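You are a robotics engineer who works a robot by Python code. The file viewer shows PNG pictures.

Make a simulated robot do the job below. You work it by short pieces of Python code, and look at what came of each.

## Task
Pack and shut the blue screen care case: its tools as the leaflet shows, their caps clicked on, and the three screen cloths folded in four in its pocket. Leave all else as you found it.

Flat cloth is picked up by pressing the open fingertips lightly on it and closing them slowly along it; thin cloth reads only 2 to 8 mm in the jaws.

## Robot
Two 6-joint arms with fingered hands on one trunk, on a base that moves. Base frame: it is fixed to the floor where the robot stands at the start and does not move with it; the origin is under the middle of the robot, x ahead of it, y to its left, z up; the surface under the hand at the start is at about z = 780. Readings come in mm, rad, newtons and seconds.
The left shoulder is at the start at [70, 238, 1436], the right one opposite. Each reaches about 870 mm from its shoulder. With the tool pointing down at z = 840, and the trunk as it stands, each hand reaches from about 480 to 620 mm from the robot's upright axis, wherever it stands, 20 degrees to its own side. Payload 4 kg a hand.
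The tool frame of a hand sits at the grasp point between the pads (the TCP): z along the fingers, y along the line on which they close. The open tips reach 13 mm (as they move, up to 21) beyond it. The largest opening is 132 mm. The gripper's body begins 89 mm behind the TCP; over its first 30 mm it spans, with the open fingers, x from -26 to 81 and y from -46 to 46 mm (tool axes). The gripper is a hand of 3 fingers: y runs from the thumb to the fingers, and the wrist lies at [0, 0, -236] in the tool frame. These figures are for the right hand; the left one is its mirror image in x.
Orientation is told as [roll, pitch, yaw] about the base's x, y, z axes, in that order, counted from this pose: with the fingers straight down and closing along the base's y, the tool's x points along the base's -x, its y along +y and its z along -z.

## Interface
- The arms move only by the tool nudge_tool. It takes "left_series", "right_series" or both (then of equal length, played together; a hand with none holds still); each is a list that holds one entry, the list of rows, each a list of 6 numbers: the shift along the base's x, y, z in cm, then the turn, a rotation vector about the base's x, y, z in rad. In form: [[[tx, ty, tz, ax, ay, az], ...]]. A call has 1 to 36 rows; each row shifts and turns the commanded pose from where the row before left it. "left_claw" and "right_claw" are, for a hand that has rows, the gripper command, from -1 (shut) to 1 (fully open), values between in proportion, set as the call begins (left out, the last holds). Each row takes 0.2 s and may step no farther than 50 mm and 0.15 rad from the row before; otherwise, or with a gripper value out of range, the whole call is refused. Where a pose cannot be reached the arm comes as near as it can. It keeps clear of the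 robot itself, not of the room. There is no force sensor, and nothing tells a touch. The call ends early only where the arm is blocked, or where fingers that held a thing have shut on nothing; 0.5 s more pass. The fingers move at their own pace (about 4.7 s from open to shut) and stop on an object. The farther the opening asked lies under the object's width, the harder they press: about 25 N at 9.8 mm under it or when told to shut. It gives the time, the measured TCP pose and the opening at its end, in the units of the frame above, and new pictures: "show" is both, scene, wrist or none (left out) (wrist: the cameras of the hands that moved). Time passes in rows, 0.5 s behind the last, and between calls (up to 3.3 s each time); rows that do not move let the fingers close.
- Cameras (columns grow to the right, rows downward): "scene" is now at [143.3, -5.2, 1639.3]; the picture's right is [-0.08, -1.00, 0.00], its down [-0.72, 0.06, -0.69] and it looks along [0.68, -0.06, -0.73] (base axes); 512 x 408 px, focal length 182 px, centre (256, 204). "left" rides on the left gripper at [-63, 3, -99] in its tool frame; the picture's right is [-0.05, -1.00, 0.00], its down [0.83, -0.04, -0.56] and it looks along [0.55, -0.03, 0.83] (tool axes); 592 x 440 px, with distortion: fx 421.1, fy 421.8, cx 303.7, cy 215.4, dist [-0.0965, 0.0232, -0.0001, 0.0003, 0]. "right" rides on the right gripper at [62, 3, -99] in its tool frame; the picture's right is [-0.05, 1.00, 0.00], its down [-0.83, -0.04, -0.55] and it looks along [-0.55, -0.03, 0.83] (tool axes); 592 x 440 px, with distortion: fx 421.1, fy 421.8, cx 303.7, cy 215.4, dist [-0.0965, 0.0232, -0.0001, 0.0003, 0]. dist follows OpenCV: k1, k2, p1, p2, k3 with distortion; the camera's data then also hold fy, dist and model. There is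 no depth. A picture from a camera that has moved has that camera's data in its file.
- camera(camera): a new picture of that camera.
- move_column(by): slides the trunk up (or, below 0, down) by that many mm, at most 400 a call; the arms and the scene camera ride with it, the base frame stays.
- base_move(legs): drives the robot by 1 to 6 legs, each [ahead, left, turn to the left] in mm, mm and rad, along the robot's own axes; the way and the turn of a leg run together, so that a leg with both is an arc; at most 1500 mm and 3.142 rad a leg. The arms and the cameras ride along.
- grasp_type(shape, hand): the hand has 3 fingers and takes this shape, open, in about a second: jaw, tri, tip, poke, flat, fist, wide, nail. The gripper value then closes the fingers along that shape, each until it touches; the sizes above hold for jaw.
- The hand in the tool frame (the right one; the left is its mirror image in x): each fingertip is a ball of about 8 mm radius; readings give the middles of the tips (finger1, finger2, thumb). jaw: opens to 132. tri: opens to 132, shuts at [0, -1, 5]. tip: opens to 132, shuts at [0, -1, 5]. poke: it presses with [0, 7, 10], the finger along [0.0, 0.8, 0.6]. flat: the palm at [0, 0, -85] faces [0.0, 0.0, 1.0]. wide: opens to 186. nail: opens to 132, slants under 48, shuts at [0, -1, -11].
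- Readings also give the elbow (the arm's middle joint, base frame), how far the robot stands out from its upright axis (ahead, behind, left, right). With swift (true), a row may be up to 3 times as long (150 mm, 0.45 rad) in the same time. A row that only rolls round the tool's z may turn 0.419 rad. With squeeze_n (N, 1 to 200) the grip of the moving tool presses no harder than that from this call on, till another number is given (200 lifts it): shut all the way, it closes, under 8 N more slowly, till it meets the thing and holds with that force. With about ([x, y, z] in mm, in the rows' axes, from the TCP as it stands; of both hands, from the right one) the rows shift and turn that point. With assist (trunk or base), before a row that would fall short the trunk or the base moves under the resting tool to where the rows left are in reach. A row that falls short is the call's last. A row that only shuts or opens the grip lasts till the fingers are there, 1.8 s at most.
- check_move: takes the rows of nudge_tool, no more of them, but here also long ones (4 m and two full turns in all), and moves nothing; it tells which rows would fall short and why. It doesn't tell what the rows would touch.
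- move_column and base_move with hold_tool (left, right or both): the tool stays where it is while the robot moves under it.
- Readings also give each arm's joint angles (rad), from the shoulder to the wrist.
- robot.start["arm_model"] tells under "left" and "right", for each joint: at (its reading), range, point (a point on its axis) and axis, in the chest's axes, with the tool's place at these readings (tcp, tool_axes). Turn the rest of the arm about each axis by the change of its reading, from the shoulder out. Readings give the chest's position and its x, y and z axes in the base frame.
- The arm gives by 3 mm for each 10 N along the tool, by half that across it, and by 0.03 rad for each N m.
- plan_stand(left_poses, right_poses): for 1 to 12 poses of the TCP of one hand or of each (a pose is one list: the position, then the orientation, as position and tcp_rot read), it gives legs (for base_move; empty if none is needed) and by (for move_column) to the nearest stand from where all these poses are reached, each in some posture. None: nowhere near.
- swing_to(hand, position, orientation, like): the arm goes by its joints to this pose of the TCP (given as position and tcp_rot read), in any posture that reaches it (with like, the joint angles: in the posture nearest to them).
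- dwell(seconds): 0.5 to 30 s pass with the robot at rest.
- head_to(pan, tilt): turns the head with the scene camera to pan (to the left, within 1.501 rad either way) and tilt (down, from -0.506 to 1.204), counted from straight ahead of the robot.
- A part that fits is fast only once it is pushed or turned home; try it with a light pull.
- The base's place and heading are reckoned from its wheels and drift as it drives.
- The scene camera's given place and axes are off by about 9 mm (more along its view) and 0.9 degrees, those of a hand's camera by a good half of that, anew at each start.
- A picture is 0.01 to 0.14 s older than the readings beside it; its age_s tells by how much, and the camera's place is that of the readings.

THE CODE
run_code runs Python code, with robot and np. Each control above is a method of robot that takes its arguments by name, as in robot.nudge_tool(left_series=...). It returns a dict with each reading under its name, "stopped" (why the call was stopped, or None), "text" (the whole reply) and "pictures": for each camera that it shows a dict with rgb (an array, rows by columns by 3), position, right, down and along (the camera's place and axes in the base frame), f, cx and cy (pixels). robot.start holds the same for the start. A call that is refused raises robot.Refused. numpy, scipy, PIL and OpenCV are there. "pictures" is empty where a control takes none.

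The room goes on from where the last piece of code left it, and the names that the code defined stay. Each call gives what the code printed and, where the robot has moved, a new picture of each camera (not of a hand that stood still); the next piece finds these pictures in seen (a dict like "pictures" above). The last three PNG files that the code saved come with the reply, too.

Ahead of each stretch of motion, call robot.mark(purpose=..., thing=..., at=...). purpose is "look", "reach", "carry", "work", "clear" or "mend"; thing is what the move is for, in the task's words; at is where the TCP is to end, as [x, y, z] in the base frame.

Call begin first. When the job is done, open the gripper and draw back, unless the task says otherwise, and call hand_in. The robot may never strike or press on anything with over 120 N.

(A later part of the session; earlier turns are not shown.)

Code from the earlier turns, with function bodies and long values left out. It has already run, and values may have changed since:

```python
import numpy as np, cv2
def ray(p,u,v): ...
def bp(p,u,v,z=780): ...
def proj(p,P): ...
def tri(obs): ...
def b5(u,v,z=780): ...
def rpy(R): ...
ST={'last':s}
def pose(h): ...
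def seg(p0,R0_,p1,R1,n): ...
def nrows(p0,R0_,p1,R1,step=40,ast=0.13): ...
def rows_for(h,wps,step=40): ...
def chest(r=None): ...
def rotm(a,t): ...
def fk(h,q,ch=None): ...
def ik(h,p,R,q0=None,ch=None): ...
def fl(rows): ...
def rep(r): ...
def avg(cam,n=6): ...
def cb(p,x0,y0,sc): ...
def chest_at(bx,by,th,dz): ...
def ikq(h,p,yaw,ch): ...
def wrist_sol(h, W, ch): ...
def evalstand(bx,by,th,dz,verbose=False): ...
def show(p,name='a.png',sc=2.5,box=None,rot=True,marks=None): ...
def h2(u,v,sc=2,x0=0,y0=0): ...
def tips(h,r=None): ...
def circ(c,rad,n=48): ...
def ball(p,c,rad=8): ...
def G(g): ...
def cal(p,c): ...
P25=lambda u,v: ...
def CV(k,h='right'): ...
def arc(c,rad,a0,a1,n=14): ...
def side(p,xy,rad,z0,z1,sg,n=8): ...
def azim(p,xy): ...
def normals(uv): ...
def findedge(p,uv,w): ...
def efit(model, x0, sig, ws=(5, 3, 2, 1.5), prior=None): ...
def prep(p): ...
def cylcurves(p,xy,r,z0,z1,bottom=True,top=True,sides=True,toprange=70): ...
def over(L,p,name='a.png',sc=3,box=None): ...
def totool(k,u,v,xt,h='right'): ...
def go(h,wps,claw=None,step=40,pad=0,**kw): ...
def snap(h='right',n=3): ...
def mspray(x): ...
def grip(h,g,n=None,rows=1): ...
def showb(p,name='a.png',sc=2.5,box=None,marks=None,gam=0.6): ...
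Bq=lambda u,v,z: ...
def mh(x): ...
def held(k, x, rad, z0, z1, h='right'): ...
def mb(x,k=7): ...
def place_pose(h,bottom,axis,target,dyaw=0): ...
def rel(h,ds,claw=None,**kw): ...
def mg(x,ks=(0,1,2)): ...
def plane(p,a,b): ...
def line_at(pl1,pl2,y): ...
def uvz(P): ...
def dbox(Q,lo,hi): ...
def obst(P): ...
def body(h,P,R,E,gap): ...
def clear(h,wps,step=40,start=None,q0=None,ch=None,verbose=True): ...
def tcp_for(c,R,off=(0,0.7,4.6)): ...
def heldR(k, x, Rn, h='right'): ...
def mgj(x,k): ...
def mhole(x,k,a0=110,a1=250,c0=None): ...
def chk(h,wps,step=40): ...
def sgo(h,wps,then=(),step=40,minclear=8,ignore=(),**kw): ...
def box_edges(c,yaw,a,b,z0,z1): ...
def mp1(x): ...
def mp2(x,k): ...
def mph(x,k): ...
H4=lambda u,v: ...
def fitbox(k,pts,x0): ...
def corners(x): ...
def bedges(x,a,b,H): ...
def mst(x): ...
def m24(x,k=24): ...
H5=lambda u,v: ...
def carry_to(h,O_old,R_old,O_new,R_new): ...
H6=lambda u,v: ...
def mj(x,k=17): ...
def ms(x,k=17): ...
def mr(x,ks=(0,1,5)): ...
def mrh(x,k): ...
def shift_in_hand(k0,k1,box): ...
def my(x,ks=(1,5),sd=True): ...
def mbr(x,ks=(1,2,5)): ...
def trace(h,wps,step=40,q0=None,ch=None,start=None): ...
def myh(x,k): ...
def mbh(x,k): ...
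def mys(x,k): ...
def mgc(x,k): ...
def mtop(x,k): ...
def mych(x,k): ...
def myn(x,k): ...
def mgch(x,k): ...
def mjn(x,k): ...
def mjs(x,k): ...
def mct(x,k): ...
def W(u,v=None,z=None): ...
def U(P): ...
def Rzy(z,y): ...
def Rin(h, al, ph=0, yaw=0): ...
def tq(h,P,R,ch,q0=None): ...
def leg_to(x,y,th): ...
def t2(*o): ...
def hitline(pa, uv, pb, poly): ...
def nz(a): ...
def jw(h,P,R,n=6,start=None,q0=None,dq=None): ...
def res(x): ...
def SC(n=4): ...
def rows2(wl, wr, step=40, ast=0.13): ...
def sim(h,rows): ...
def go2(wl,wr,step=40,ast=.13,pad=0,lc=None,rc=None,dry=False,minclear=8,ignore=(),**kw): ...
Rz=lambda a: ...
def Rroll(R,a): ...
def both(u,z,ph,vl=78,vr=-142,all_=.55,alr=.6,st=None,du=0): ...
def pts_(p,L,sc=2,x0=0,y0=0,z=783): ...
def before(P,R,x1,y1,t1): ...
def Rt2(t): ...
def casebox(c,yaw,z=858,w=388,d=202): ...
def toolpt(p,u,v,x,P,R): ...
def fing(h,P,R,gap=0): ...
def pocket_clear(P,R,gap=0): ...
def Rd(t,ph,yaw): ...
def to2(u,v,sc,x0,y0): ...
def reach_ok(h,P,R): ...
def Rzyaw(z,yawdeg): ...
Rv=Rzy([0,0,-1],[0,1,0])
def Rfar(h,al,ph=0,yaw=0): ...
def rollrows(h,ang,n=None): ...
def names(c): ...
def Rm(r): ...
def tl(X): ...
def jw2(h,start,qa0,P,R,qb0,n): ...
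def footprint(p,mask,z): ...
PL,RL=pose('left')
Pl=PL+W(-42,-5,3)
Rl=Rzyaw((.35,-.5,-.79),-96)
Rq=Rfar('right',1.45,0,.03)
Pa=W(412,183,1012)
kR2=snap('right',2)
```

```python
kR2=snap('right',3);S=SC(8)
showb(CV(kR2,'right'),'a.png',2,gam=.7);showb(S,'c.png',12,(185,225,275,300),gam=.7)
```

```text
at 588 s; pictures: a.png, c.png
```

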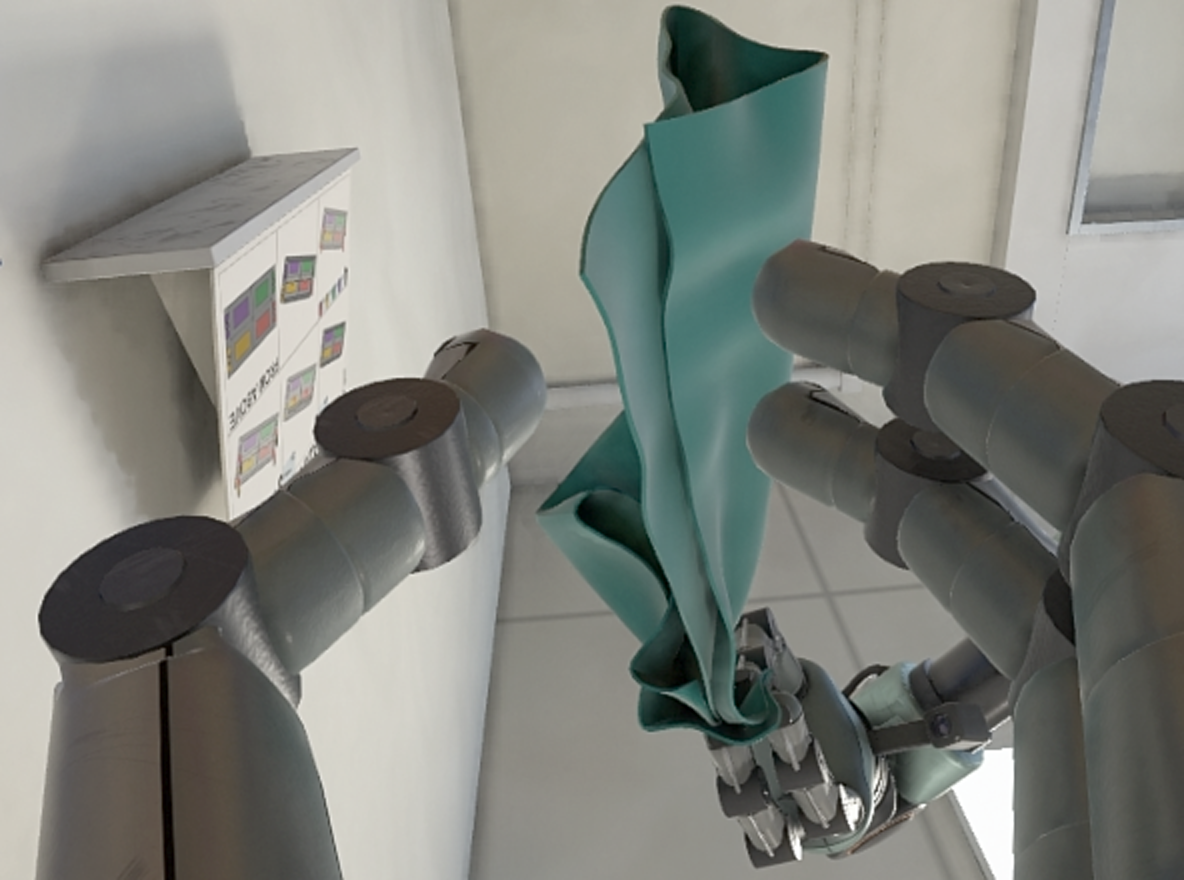

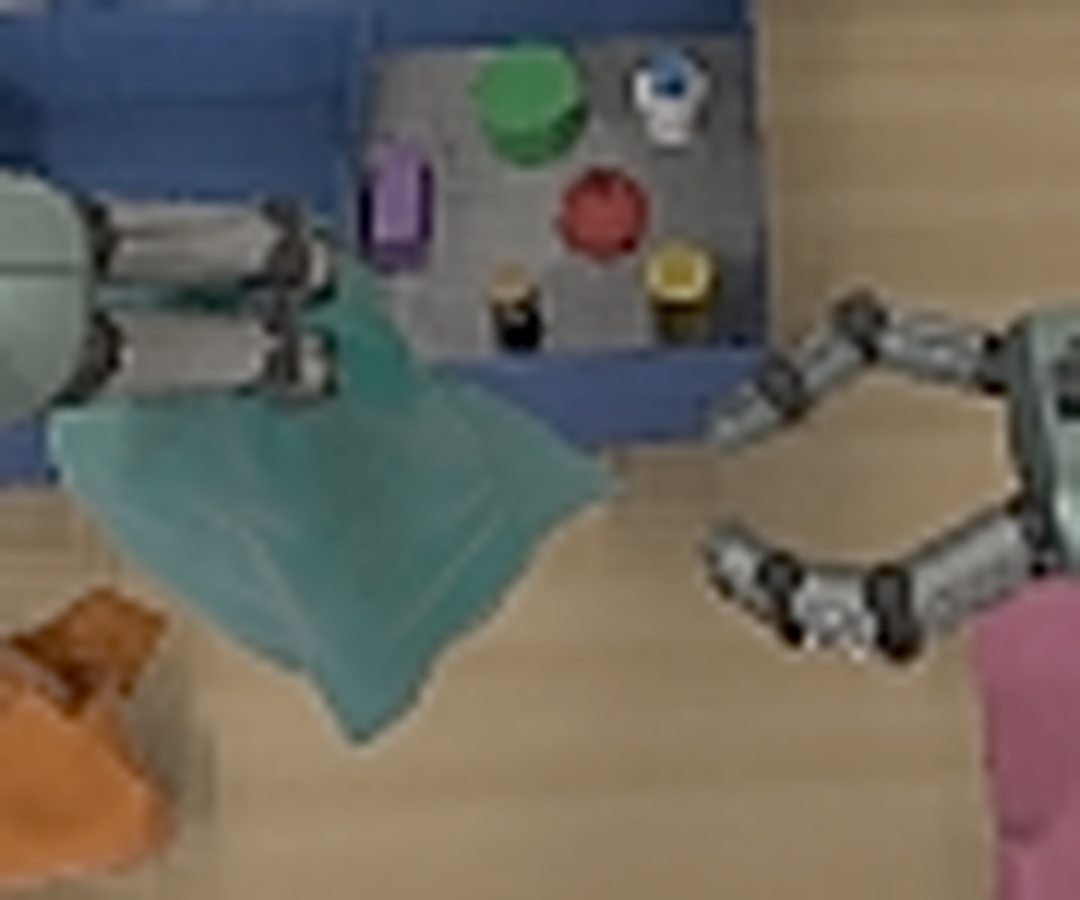

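```python
pR=CV(kR2,'right')
B_,e=t2((kR2,582,274),(S,*to2(622,484,12,185,225)));print('B',B_,e)
poly=[to2(*p,12,185,225) for p in [(622,484),(550,530),(500,600),(440,660),(410,715),(360,745)]]
A_=hitline(pR,(646,125),S,poly);print('A',A_)
H1=hitline(pR,(598,200),S,poly);H2=hitline(pR,(630,160),S,poly);print(H1,H2)
poly2=[to2(*p,12,185,225) for p in [(622,484),(570,445),(520,410),(470,380),(420,360),(380,300)]]
E=[hitline(pR,uv,S,poly2) for uv in [(605,315),(622,360),(630,400)]];print(E)
Rq=Rfar('right',1.45,0,.08);Pp=B_+[-5,12,6];Pq=W(*Pp)-4.5*Rq[:,2]
print('pinch',Pp,[tl(x) for x in [B_,A_[0],H1[0],H2[0]]+[e_[0] for e_ in E]])
print(tq('right',Pq,Rq,chest(),ST['last']['right_joint angles']),reach_ok('right',Pq,Rq))
```

```text
B [ 422.2  225.  1006.4] [0.9, 0.9]
A (array([406.4, 259.7, 984.8]), np.float64(0.1))
(array([417.5, 243.1, 996.5]), np.float64(0.0)) (array([410.4, 254.3, 990.9]), np.float64(0.0))
[(array([ 417.7,  224.6, 1014. ]), np.float64(0.8)), (array([ 415.,  224., 1023.]), np.float64(0.1)), (array([ 413.8,  226.9, 1032.8]), np.float64(0.0))]
pinch [ 417.2  237.  1012.4] [array([ 7.4, -4. , -7. ]), array([24.6,  9. , 31.1]), array([15.1, -0.8, 12.4]), array([19.2,  5.4, 24.7]), array([-0.1,  0.5, -8. ]), array([-9. ,  3.2, -9.5]), array([-19.1,   4.2,  -7.7])]
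([0.4, -0.09, 0.71, 1.37, -1.53, 2.69], np.float64(0.0)) True
at 588 s; pictures: scene
```

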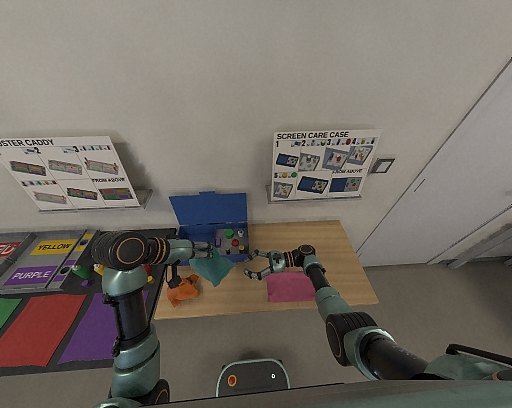

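```python
Pp=np.array([415.5,237.5,1014]);Pq=W(*Pp)-4.5*Rq[:,2]
robot.mark(purpose='reach',thing='teal screen cloth corner',at=Pq.tolist())
r=go2([None],[(Pq,Rq)],step=14,pad=0)
r=robot.nudge_tool(right_series=[[[0]*6]*6],right_claw=-1.,squeeze_n=25);rep(r)
kR3=snap('right',2)
showb(CV(kR3,'right'),'a.png',2,gam=.7)
```

```text
left rows 4 err 0.0 q [0.03, -0.04, 2.37, 0.52, -1.94, -1.26] q1min -0.04 {}
right rows 4 err 0.0 q [0.39, -0.09, 0.74, 1.36, -1.53, 2.7] q1min -0.09 {}
hands apart 226 
left [397.2, 270.2, 1198.5] [0.567, 0.358, -3.11] gap 3.5 | right [433.4, 199.8, 1015.2] [-0.04, -1.452, 1.613] gap 28.8 | t 589.3 stopped None
left [397.0, 270.1, 1198.5] [0.567, 0.358, -3.11] gap 3.5 | right [433.2, 199.5, 1015.2] [-0.042, -1.452, 1.614] gap 0.0 | t 591.8 stopped None
at 592 s; pictures: scene, right, a.png
```

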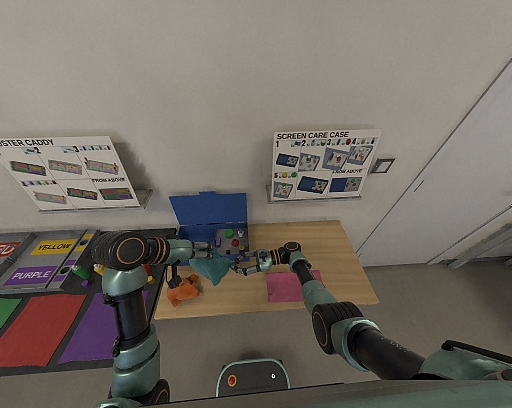

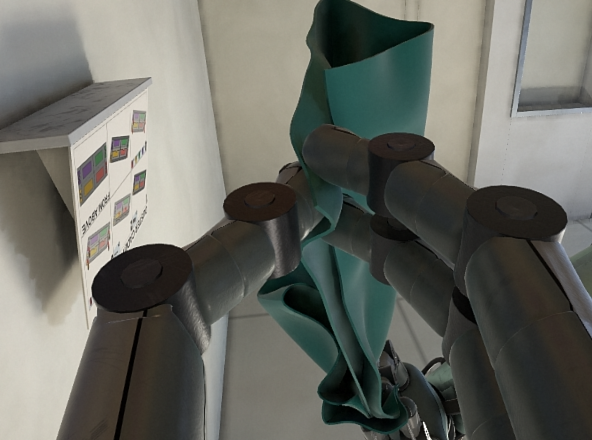

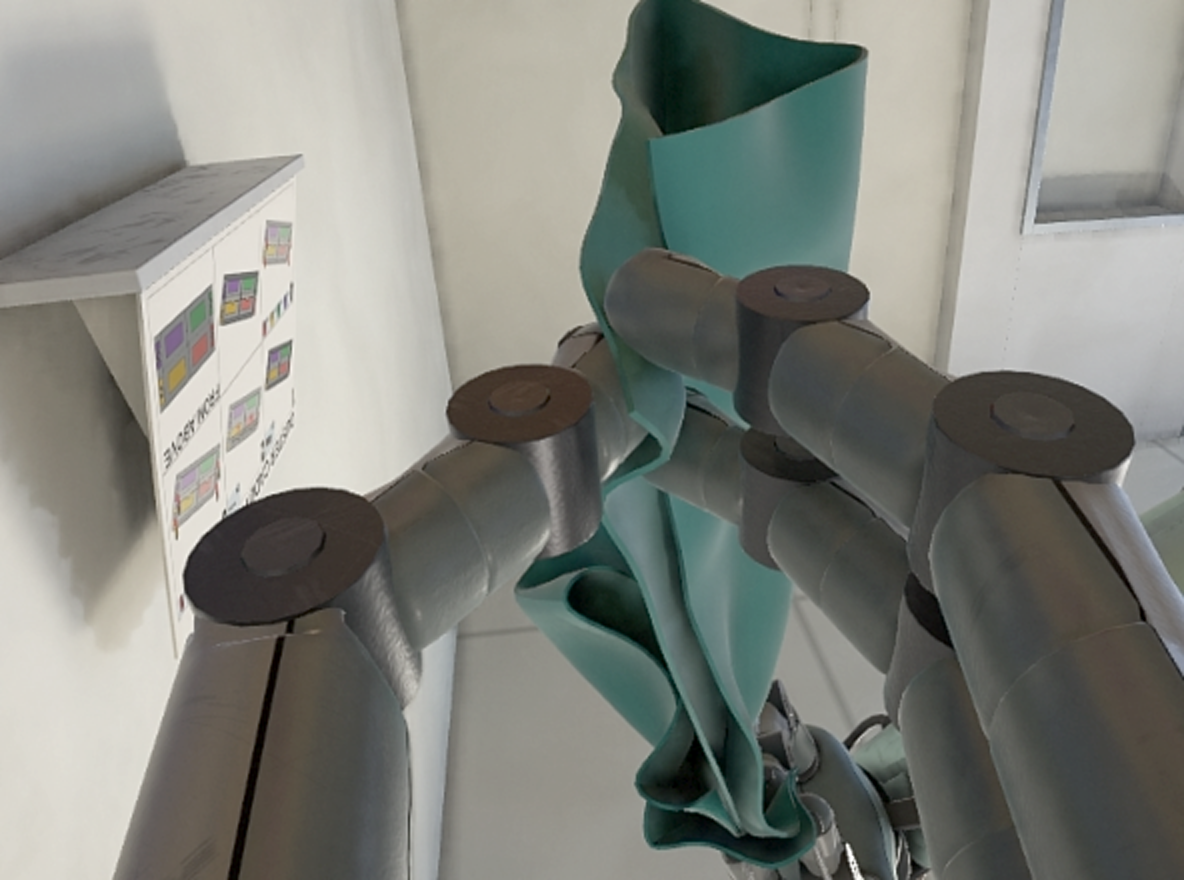

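```python
c0,A0=chest();print(c0,ST['last']['robot x, y, heading'])
def chest_at(u,v,th,dz=0):
    x0,y0,t0=ST['last']['robot x, y, heading'];c0,A0=chest();M=Rz(th-t0);b=W(u,v,0)
    return M@(c0-[x0,y0,0])+[b[0],b[1],dz],M@A0
for dz in (0,-25,-50,-75):
    ch=chest_at(-55,-205,-.085,dz)
    print(dz,'L',tq('left',W(405,-41,794),Rv,ch,[.3,0,0,1,0,-1.3,-1.5]),tq('left',W(405,-41,1028),Rt2(.55),ch,[.3,0,0,1,0,-1.3,-1.5]))
    ch=chest_at(-55,190,-.085,dz)
    for z in [(.35,.46,-.82),(.5,.5,-.7)]:
        print('     R',z,tq('right',W(410,0,1200),Rzyaw(z,0),ch))
for dz in (0,-25,-50,-75):
    ch=chest_at(105,195,-.19,dz)
    print(dz,[tq('left',W(654,v,z),Rt2(t),ch,[.3,0,0,1,0,-1.3,-1.5]) for v,z,t in [(290,1000,.55),(499,815,.03)]])
```

```text
[ -35.1  194.5 1488.8] [-38.1, 189.9, -0.086]
0 L ([0.3, -0.13, 0.82, -0.14, -1.12, 1.68], np.float64(0.0)) ([0.15, 0.15, 1.67, 0.72, -1.77, 1.72], np.float64(0.0))
     R (0.35, 0.46, -0.82) ([0.14, 0.42, 2.22, 0.9, -1.75, 0.38], np.float64(0.0))
     R (0.5, 0.5, -0.7) ([-0.05, 0.58, 2.3, 0.95, -1.37, 0.32], np.float64(0.0))
-25 L ([0.24, -0.14, 0.98, -0.15, -1.23, 1.66], np.float64(0.0)) ([0.17, 0.16, 1.73, 0.74, -1.83, 1.77], np.float64(0.0))
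     R (0.35, 0.46, -0.82) ([0.2, 0.44, 2.25, 0.94, -1.81, 0.44], np.float64(0.0))
     R (0.5, 0.5, -0.7) ([0.01, 0.63, 2.34, 0.99, -1.41, 0.39], np.float64(0.0))
-50 L ([0.2, -0.16, 1.12, -0.16, -1.33, 1.64], np.float64(0.0)) ([0.19, 0.17, 1.78, 0.77, -1.88, 1.82], np.float64(0.0))
     R (0.35, 0.46, -0.82) ([0.27, 0.45, 2.26, 0.98, -1.86, 0.5], np.float64(0.0))
     R (0.5, 0.5, -0.7) ([0.07, 0.67, 2.36, 1.03, -1.45, 0.45], np.float64(0.0))
-75 L ([0.17, -0.17, 1.24, -0.16, -1.42, 1.63], np.float64(0.0)) ([0.21, 0.18, 1.83, 0.8, -1.94, 1.88], np.float64(0.0))
     R (0.35, 0.46, -0.82) ([0.34, 0.46, 2.27, 1.03, -1.92, 0.55], np.float64(0.0))
     R (0.5, 0.5, -0.7) ([0.14, 0.7, 2.38, 1.08, -1.49, 0.51], np.float64(0.0))
0 [([0.35, 0.09, 1.32, -2.51, 1.61, -1.44], np.float64(0.0)), ([0.77, 0.21, 0.03, -2.86, 0.83, -1.8], np.float64(4.7))]
-25 [([0.35, 0.09, 1.4, -2.5, 1.67, -1.4], np.float64(0.0)), ([0.81, 0.22, 0.03, -2.86, 0.92, -1.81], np.float64(14.3))]
-50 [([0.36, 0.09, 1.46, -2.49, 1.73, -1.35], np.float64(0.0)), ([0.85, 0.23, 0.03, -2.86, 1.0, -1.81], np.float64(25.7))]
-75 [([0.09, 0.45, 2.18, 1.01, -1.7, -3.0], np.float64(256.4)), ([0.89, 0.25, 0.03, -2.86, 1.08, -1.81], np.float64(36.6))]
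at 592 s; pictures: none, as the robot has not moved
```

```python
qR=np.array(ST['last']['right_joint angles']);qL=np.array(ST['last']['left_joint angles'])
RH=Rzyaw((.35,.46,-.82),0);PH=W(425,88,1195)
n=22
wr=jw2('right',pose('right'),qR,PH,RH,[.14,.3,0,2.2,.8,-1.75,.38],n)
# rise first, then go aside
p0=U(pose('right')[0]);p1=U(PH)
for i in range(n):
    t=(i+1)/n;a=min(1,t*1.5);a=np.sin(a*np.pi/2);b=t**1.3
    wr[i]=(W(p0[0]+(p1[0]-p0[0])*t,p0[1]+(p1[1]-p0[1])*b,p0[2]+(p1[2]-p0[2])*a),wr[i][1])
wl=[None]*5+jw2('left',pose('left'),qL,W(405,360,965),Rv,[.2,0,0,1.5,0,-1.6,1.68],n-5)
for a,b in zip(wl,wr): print(None if a is None else U(a[0]).round(),U(b[0]).round(),U(b[1][:,2]).round(2))
go2(wl,wr,step=45,ast=.42,dry=True)
```

```text
None [ 416.  231. 1034.] [-0.1  1.  -0.1]
None [ 416.  227. 1053.] [-0.1  1.  -0.2]
None [ 417.  223. 1072.] [-0.1  1.  -0.2]
None [ 417.  218. 1090.] [-0.1  0.9 -0.3]
None [ 418.  213. 1107.] [-0.2  0.9 -0.3]
[ 382.  305. 1185.] [ 418.  207. 1123.] [-0.2  0.9 -0.4]
[ 390.  309. 1171.] [ 419.  201. 1138.] [-0.1  0.9 -0.4]
[ 396.  313. 1157.] [ 419.  195. 1151.] [-0.1  0.9 -0.5]
[ 402.  317. 1143.] [ 419.  188. 1163.] [-0.1  0.9 -0.5]
[ 407.  321. 1128.] [ 420.  182. 1173.] [-0.1  0.8 -0.5]
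[ 411.  325. 1113.] [ 420.  175. 1181.] [-0.1  0.8 -0.6]
[ 414.  329. 1099.] [ 421.  168. 1188.] [-0.1  0.8 -0.6]
[ 416.  332. 1084.] [ 421.  160. 1192.] [-0.   0.8 -0.7]
[ 418.  336. 1070.] [ 422.  153. 1195.] [ 0.   0.7 -0.7]
[ 418.  339. 1056.] [ 422.  145. 1195.] [ 0.1  0.7 -0.7]
[ 418.  343. 1042.] [ 422.  137. 1195.] [ 0.1  0.7 -0.7]
[ 418.  346. 1028.] [ 423.  130. 1195.] [ 0.1  0.6 -0.8]
[ 416.  349. 1015.] [ 423.  122. 1195.] [ 0.2  0.6 -0.8]
[ 414.  352. 1002.] [ 424.  113. 1195.] [ 0.2  0.6 -0.8]
[412. 355. 989.] [ 424.  105. 1195.] [ 0.3  0.5 -0.8]
[409. 357. 977.] [ 425.   97. 1195.] [ 0.3  0.5 -0.8]
[405. 360. 965.] [ 425.   88. 1195.] [ 0.3  0.5 -0.8]
left rows 22 err 0.0 q [0.14, -0.19, 1.59, -0.19, -1.73, 1.57] q1min -0.19 {}
right rows 22 err 1.2 q [0.18, -0.19, 2.19, 0.32, -1.97, 0.08] q1min -0.19 {}
hands apart 96 left hand would fall short: row 20, 21, 22 (row 20: the arm would meet the robot's body; short by 10.0 mm and 0.14 rad; no clear posture reaches the last pose from here; it does with the base -100.0 mm ahead and 0.0 to the left; it does with the tool turned by [-0.262, 0.017, 0.0] rad about the base axes; with assist the robot looks for a place from which the rows are in reach)
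left fingertips at the last pose, as now bent (base frame): [[445.0, 328.0, 959.0], [421.0, 332.0, 964.0], [432.0, 318.0, 963.0]]
right fingertips at the last pose, as now bent (base frame): [[433.0, 66.0, 1196.0], [438
at 592 s; pictures: scene
```

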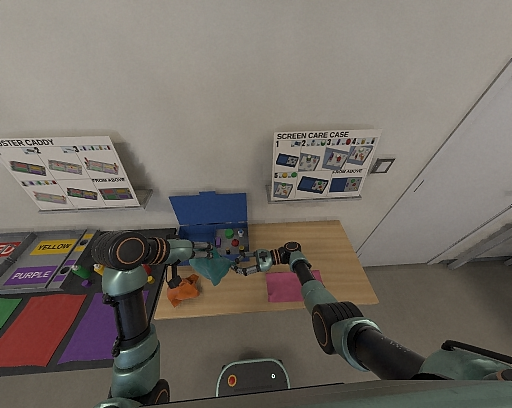

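```python
PH=W(425,65,1195);n=22
wr=jw2('right',pose('right'),qR,PH,RH,[.14,.3,0,2.2,.8,-1.75,.38],n)
p0=U(pose('right')[0]);p1=U(PH)
for i in range(n):
    t=(i+1)/n;a=min(1,t*1.5);a=np.sin(a*np.pi/2);b=t**1.05
    wr[i]=(W(p0[0]+(p1[0]-p0[0])*t,p0[1]+(p1[1]-p0[1])*b,p0[2]+(p1[2]-p0[2])*a),wr[i][1])
wl=[None]*5+jw2('left',pose('left'),qL,W(410,378,960),Rt2(.22),[.2,0,0,1.5,0,-1.6,1.68],n-5)
robot.mark(purpose='carry',thing='teal screen cloth',at=PH.tolist())
r=go2(wl,wr,step=45,ast=.42,lc=G(50),pad=1)
S=SC(4);showb(S,'c.png',5,(150,190,390,330),gam=.7)
```

```text
left rows 23 err 0.0 q [0.15, 0.01, 1.56, 0.24, -1.7, 1.61] q1min -0.05 {}
right rows 23 err 0.0 q [0.19, -0.04, 2.19, 0.47, -1.95, 0.17] q1min -0.08 {}
hands apart 115 
Traceback (most recent call last):
  File "code303", line 9, in <module>
    r=go2(wl,wr,step=45,ast=.42,lc=G(50),pad=1)
  File "code123", line 40, in go2
    r=robot.nudge_tool(**a,**kw);rep(r);return r
Refused: row 1 steps farther than a row can; nothing moved
at 592 s; pictures: scene
```

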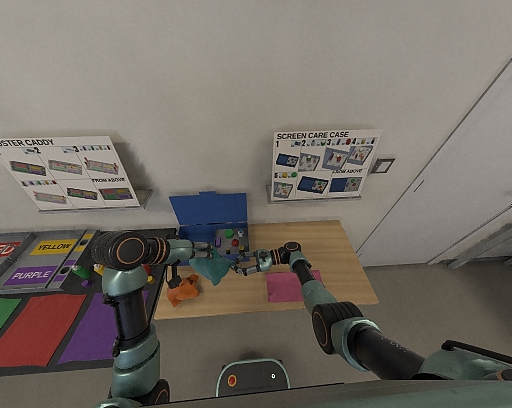

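```python
r=go2(wl,wr,step=45,ast=.42,lc=G(50),pad=1,swift=True)
S=SC(4);showb(S,'c.png',5,(150,190,390,330),gam=.7)
```

```text
left rows 23 err 0.0 q [0.15, 0.01, 1.56, 0.24, -1.7, 1.61] q1min -0.05 {}
right rows 23 err 0.0 q [0.19, -0.04, 2.19, 0.47, -1.95, 0.17] q1min -0.08 {}
hands apart 115 
left [438.8, 343.8, 959.6] [-0.223, 0.002, -0.08] gap 50.6 | right [429.1, 29.8, 1194.9] [0.442, 0.436, -1.456] gap 0.0 | t 596.7 stopped None
at 599 s; pictures: scene, right, left, c.png
```

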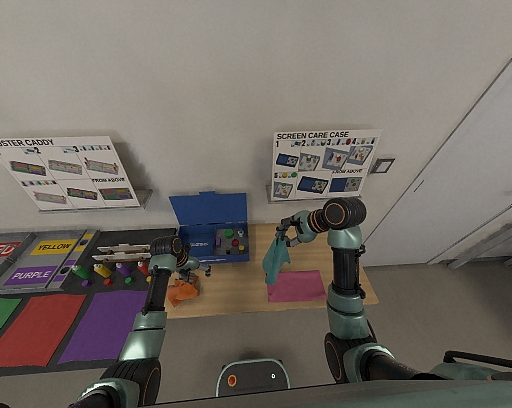

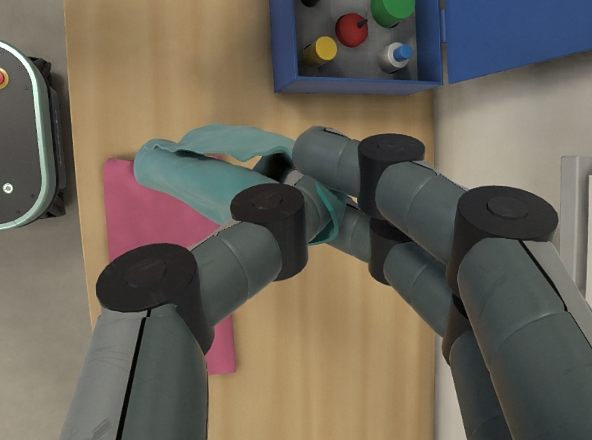

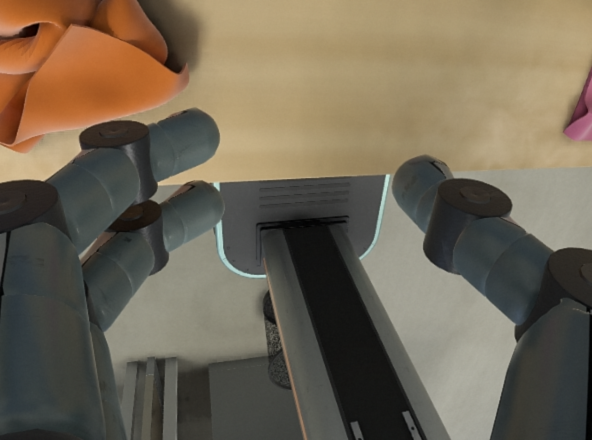

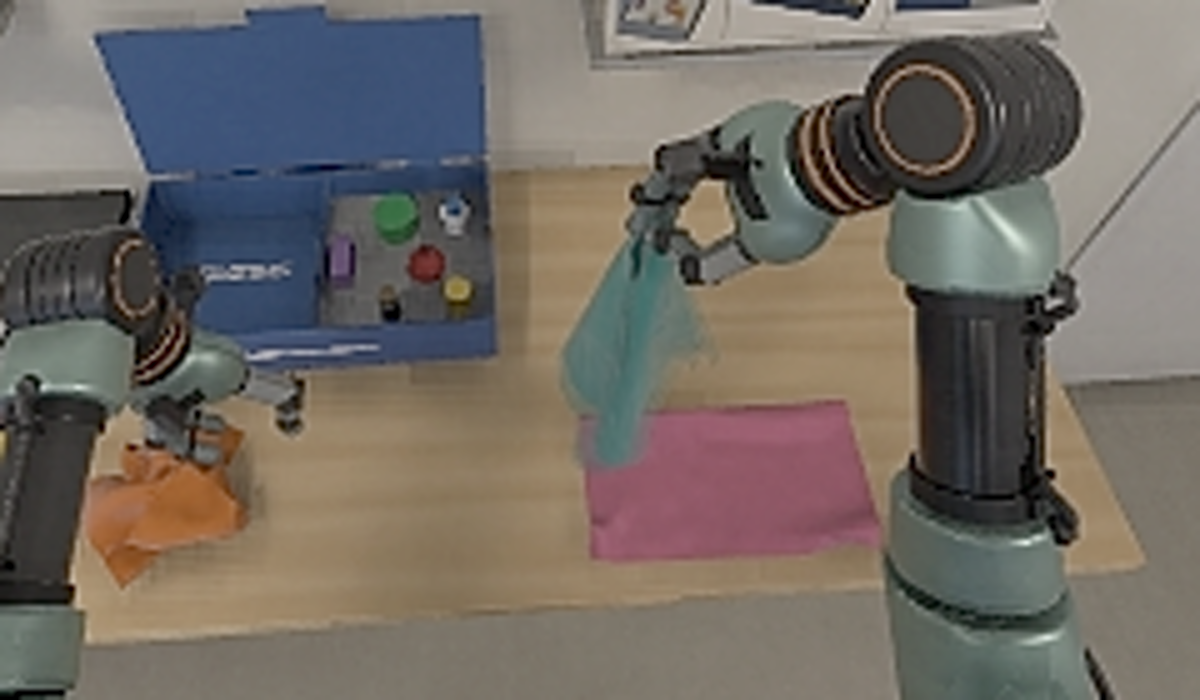

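```python
robot.mark(purpose='reach',thing='pink screen cloth',at=W(405,-41,794).tolist())
r=robot.base_move(legs=[leg_to(*W(-55,-228,0)[:2],-.085)]);rep(r);print(r['robot x, y, heading'],U(pose('left')[0]),U(pose('right')[0]))
kL=snap('left',3);S=SC(6)
showb(CV(kL,'left'),'a.png',2,gam=.7);showb(S,'c.png',5,(110,190,350,330),gam=.7)
```

```text
left [401.3, -73.0, 960.1] [-0.222, 0.002, -0.079] gap 50.6 | right [393.1, -387.0, 1194.8] [0.44, 0.438, -1.452] gap 0.0 | t 603.2 stopped None
[-75.3, -222.4, -0.086] [405.9 -40.3 960.1] [ 423.1 -353.9 1194.8]
at 608 s; pictures: scene, right, left, a.png, c.png
```

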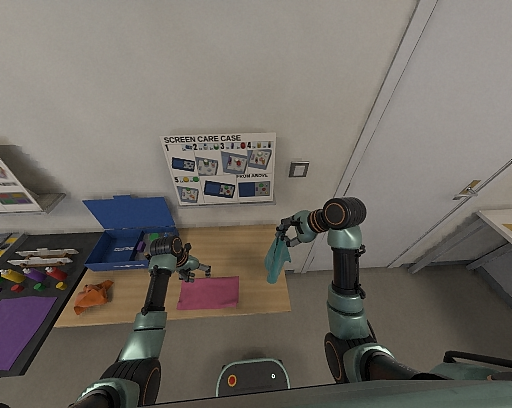

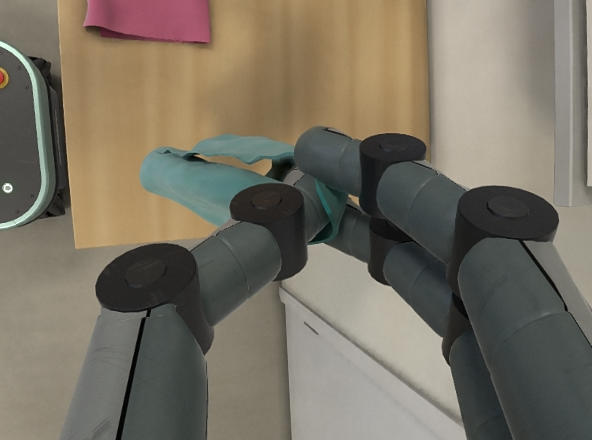

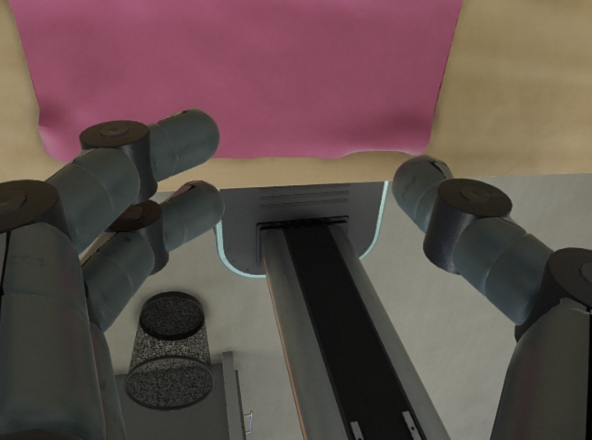

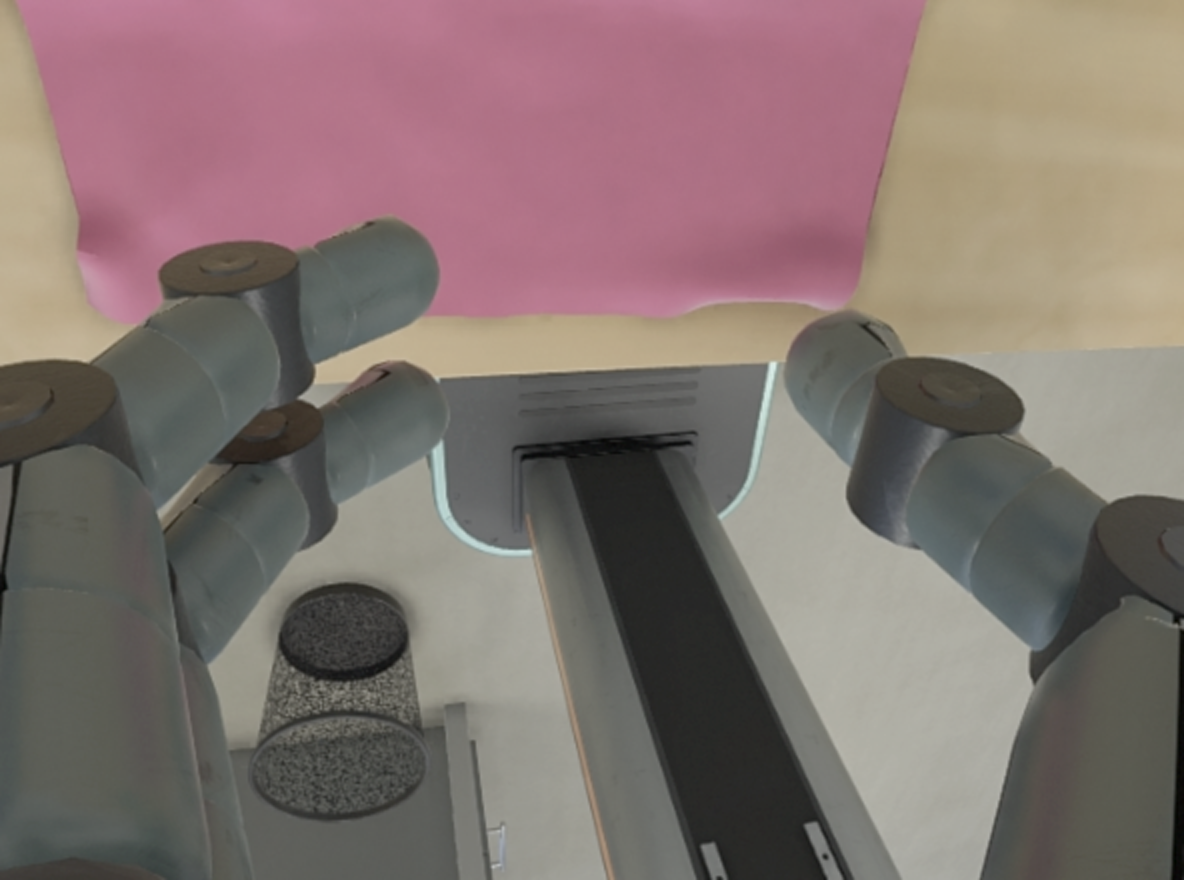

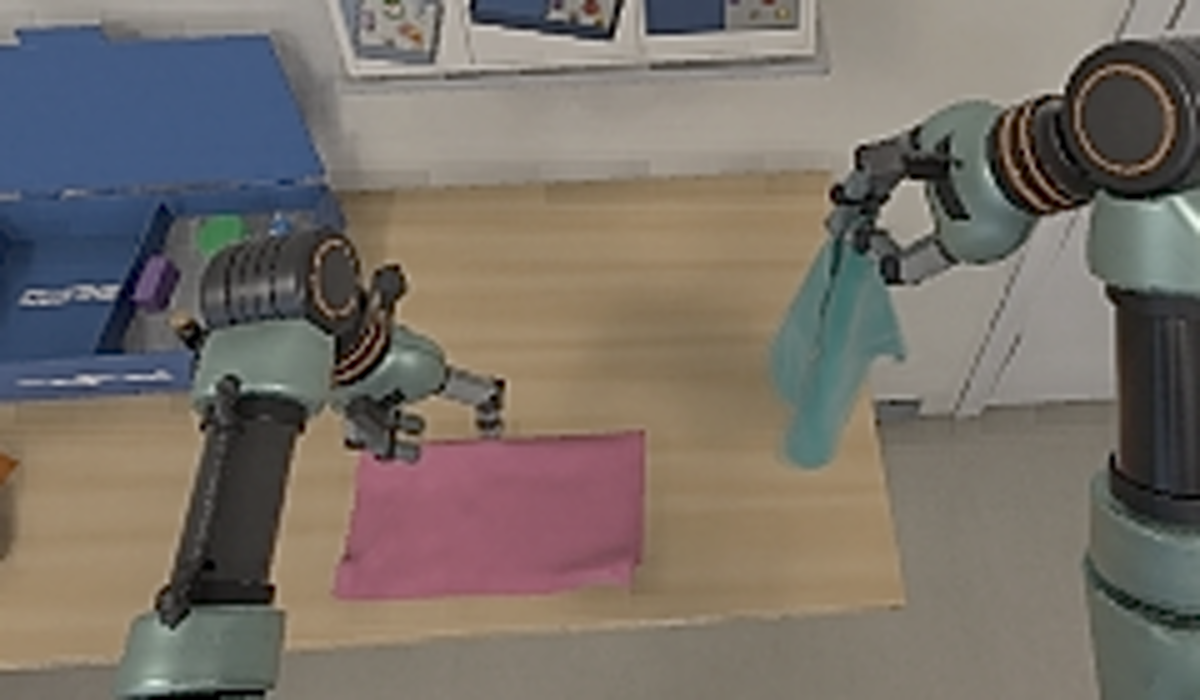

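```python
pL=CV(kL,'left')
pts_(pL,dict(L0=(17,0),L1=(50,100),L2=(78,215),L3=(90,300),R0=(925,0),R1=(900,100),R2=(878,190),R3=(858,290),hem=(560,315)),z=785)
pts_(S,dict(FL=(362,443),FR=(645,430),NL=(333,597),NR=(633,587),NRb=(644,562)),5,110,190,z=784)
```

```text
L0 [437.  89.]; L1 [410.  88.]; L2 [376.  89.]; L3 [347.  92.]; R0 [ 441. -186.]; R1 [ 408. -184.]; R2 [ 376. -183.]; R3 [ 335. -184.]; hem [331. -64.]; 
FL [479.  95.]; FR [ 470. -187.]; NL [342.  93.]; NR [ 328. -174.]; NRb [ 348. -184.];
at 608 s; pictures: none, as the robot has not moved
```

```python
Pg=W(403,-48,794)
robot.mark(purpose='reach',thing='pink screen cloth',at=Pg.tolist())
r=go2([(W(403,-48,830),Rv,40),(W(403,-48,803),Rv,16),(Pg,Rv,5)],[None]*3,minclear=-20,pad=1)
print(U(tips('left')).round(1))
r=robot.nudge_tool(left_series=[[[0]*6]*13],left_claw=-1.,squeeze_n=7);rep(r)
kL=snap('left',2);showb(CV(kL,'left'),'a.png',2,gam=.7)
```

```text
left rows 9 err 0.0 q [0.29, -0.1, 0.84, -0.1, -1.13, 1.64] q1min -0.11 {}
right rows 9 err 0.0 q [0.19, -0.04, 2.19, 0.47, -1.95, 0.17] q1min -0.04 {}
hands apart 294 
left [397.8, -79.7, 795.4] [0.003, -0.005, -0.079] gap 50.9 | right [392.3, -386.0, 1195.1] [0.442, 0.438, -1.452] gap 0.0 | t 609.5 stopped None
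[[414.3 -14.1 790.6]
 [391.1 -14.3 790.3]
 [403.  -81.8 791.7]]
left [399.3, -79.8, 796.2] [0.002, -0.007, -0.079] gap 0.0 | right [392.9, -386.0, 1195.0] [0.44, 0.438, -1.452] gap 0.0 | t 615.4 stopped None
at 615 s; pictures: scene, left, a.png
```

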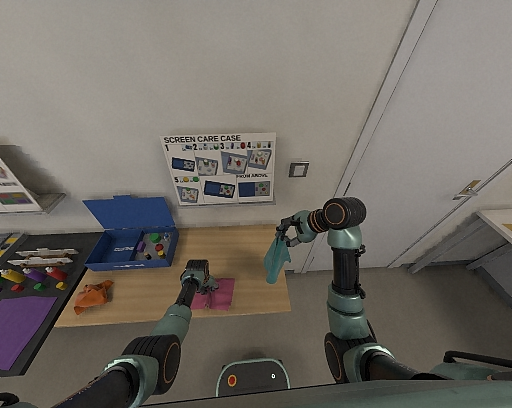

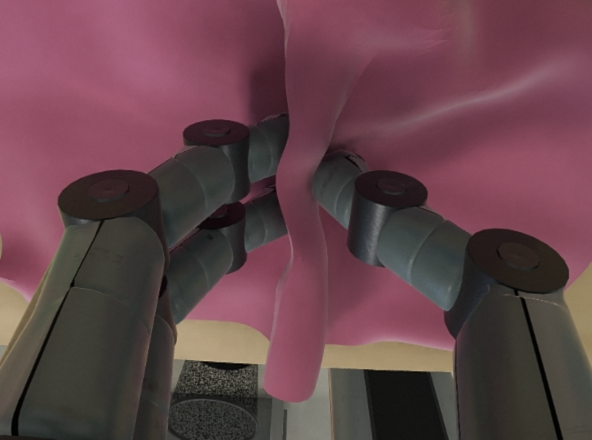

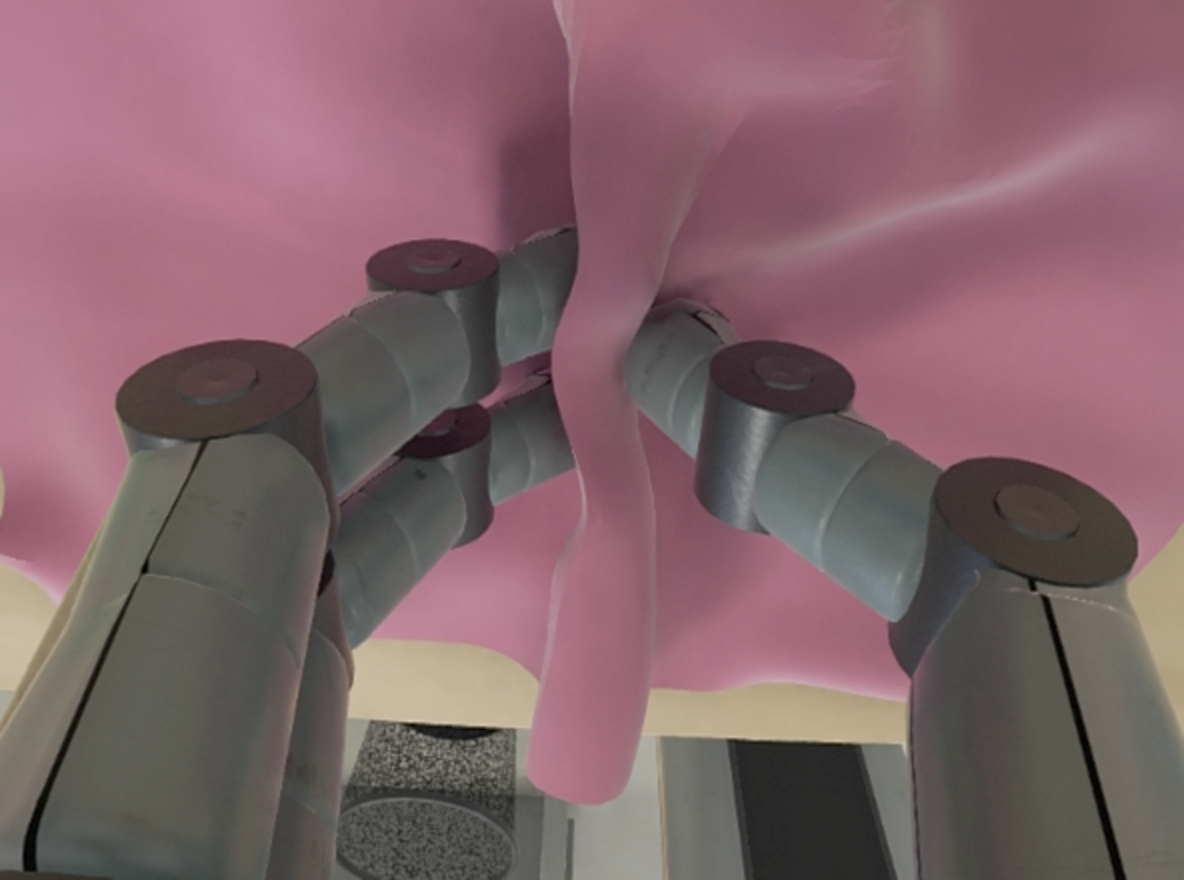

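```python
S=SC(8);showb(S,'c.png',12,(165,255,255,320),gam=.7)
kR=snap('right',3);showb(CV(kR,'right'),'b.png',4,(50,0,300,100),gam=.7)
print(ST['last']['left_fingertips'])
```

```text
[[-12.0, 7.2, 6.4], [12.3, 8.5, 6.2], [0.7, -10.0, 4.1]]
at 615 s; pictures: c.png, b.png
```

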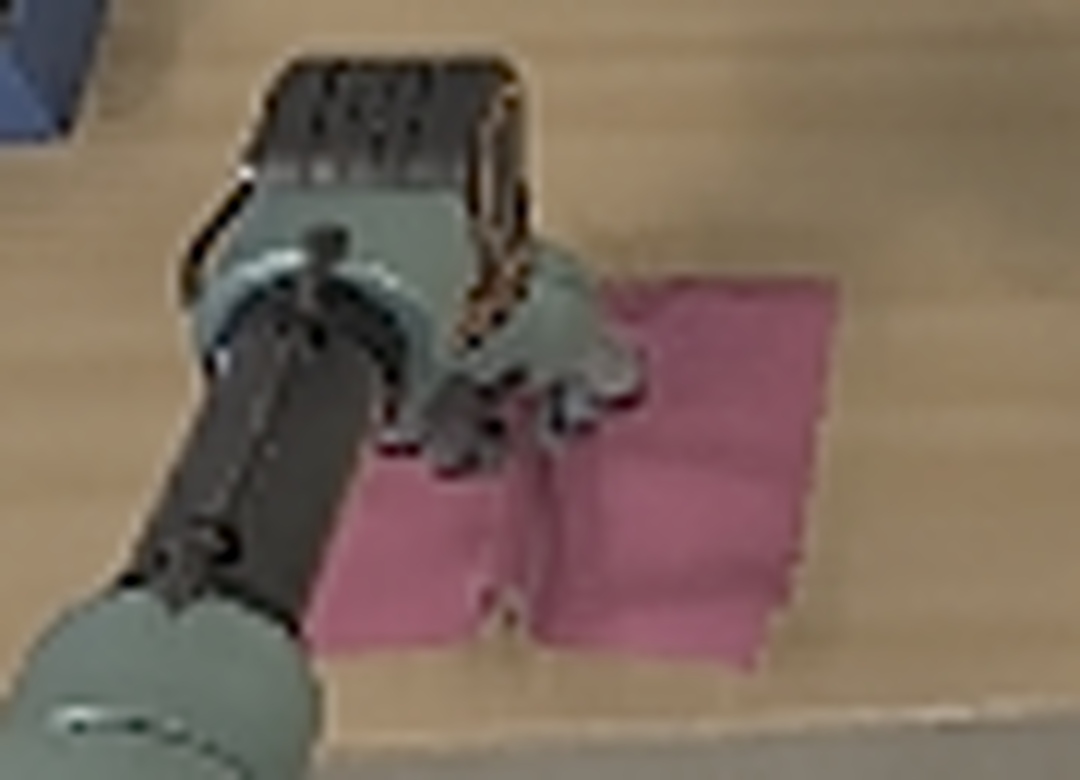

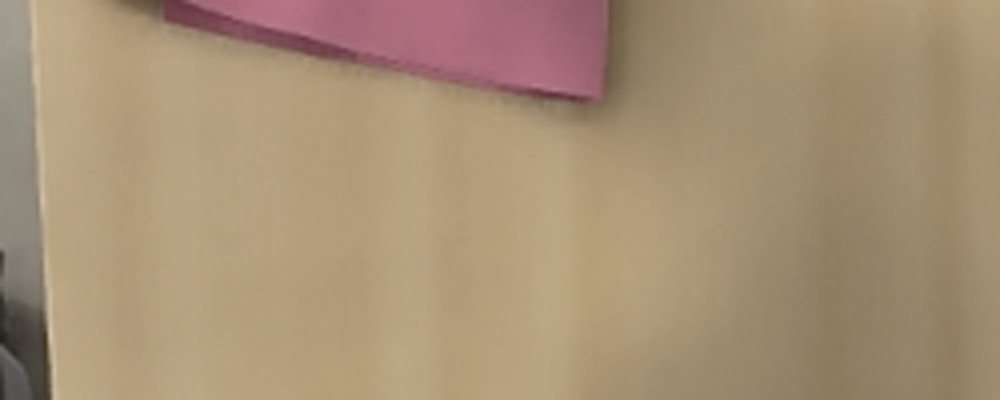

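```python
robot.mark(purpose='work',thing='pink screen cloth (second fold)',at=W(420,-48,1020).tolist())
r=go2([(W(403,-48,797),Rv,1),(W(403,-48,850),Rv,14)],[None]*2,minclear=-20,lc=-1,squeeze_n=25)
S=SC(6);showb(S,'c.png',12,(165,255,255,320),gam=.7)
kL=snap('left',2);showb(CV(kL,'left'),'a.png',2,gam=.7)
```

```text
left rows 6 err 0.0 q [0.19, -0.12, 1.16, -0.12, -1.36, 1.62] q1min -0.12 {}
right rows 6 err 0.0 q [0.19, -0.04, 2.19, 0.47, -1.95, 0.17] q1min -0.04 {}
hands apart 286 
left [395.9, -80.6, 847.8] [-0.005, 0.004, -0.079] gap 0.0 | right [393.2, -385.8, 1195.0] [0.44, 0.438, -1.452] gap 0.0 | t 617.2 stopped None
at 617 s; pictures: scene, left, c.png, a.png
```

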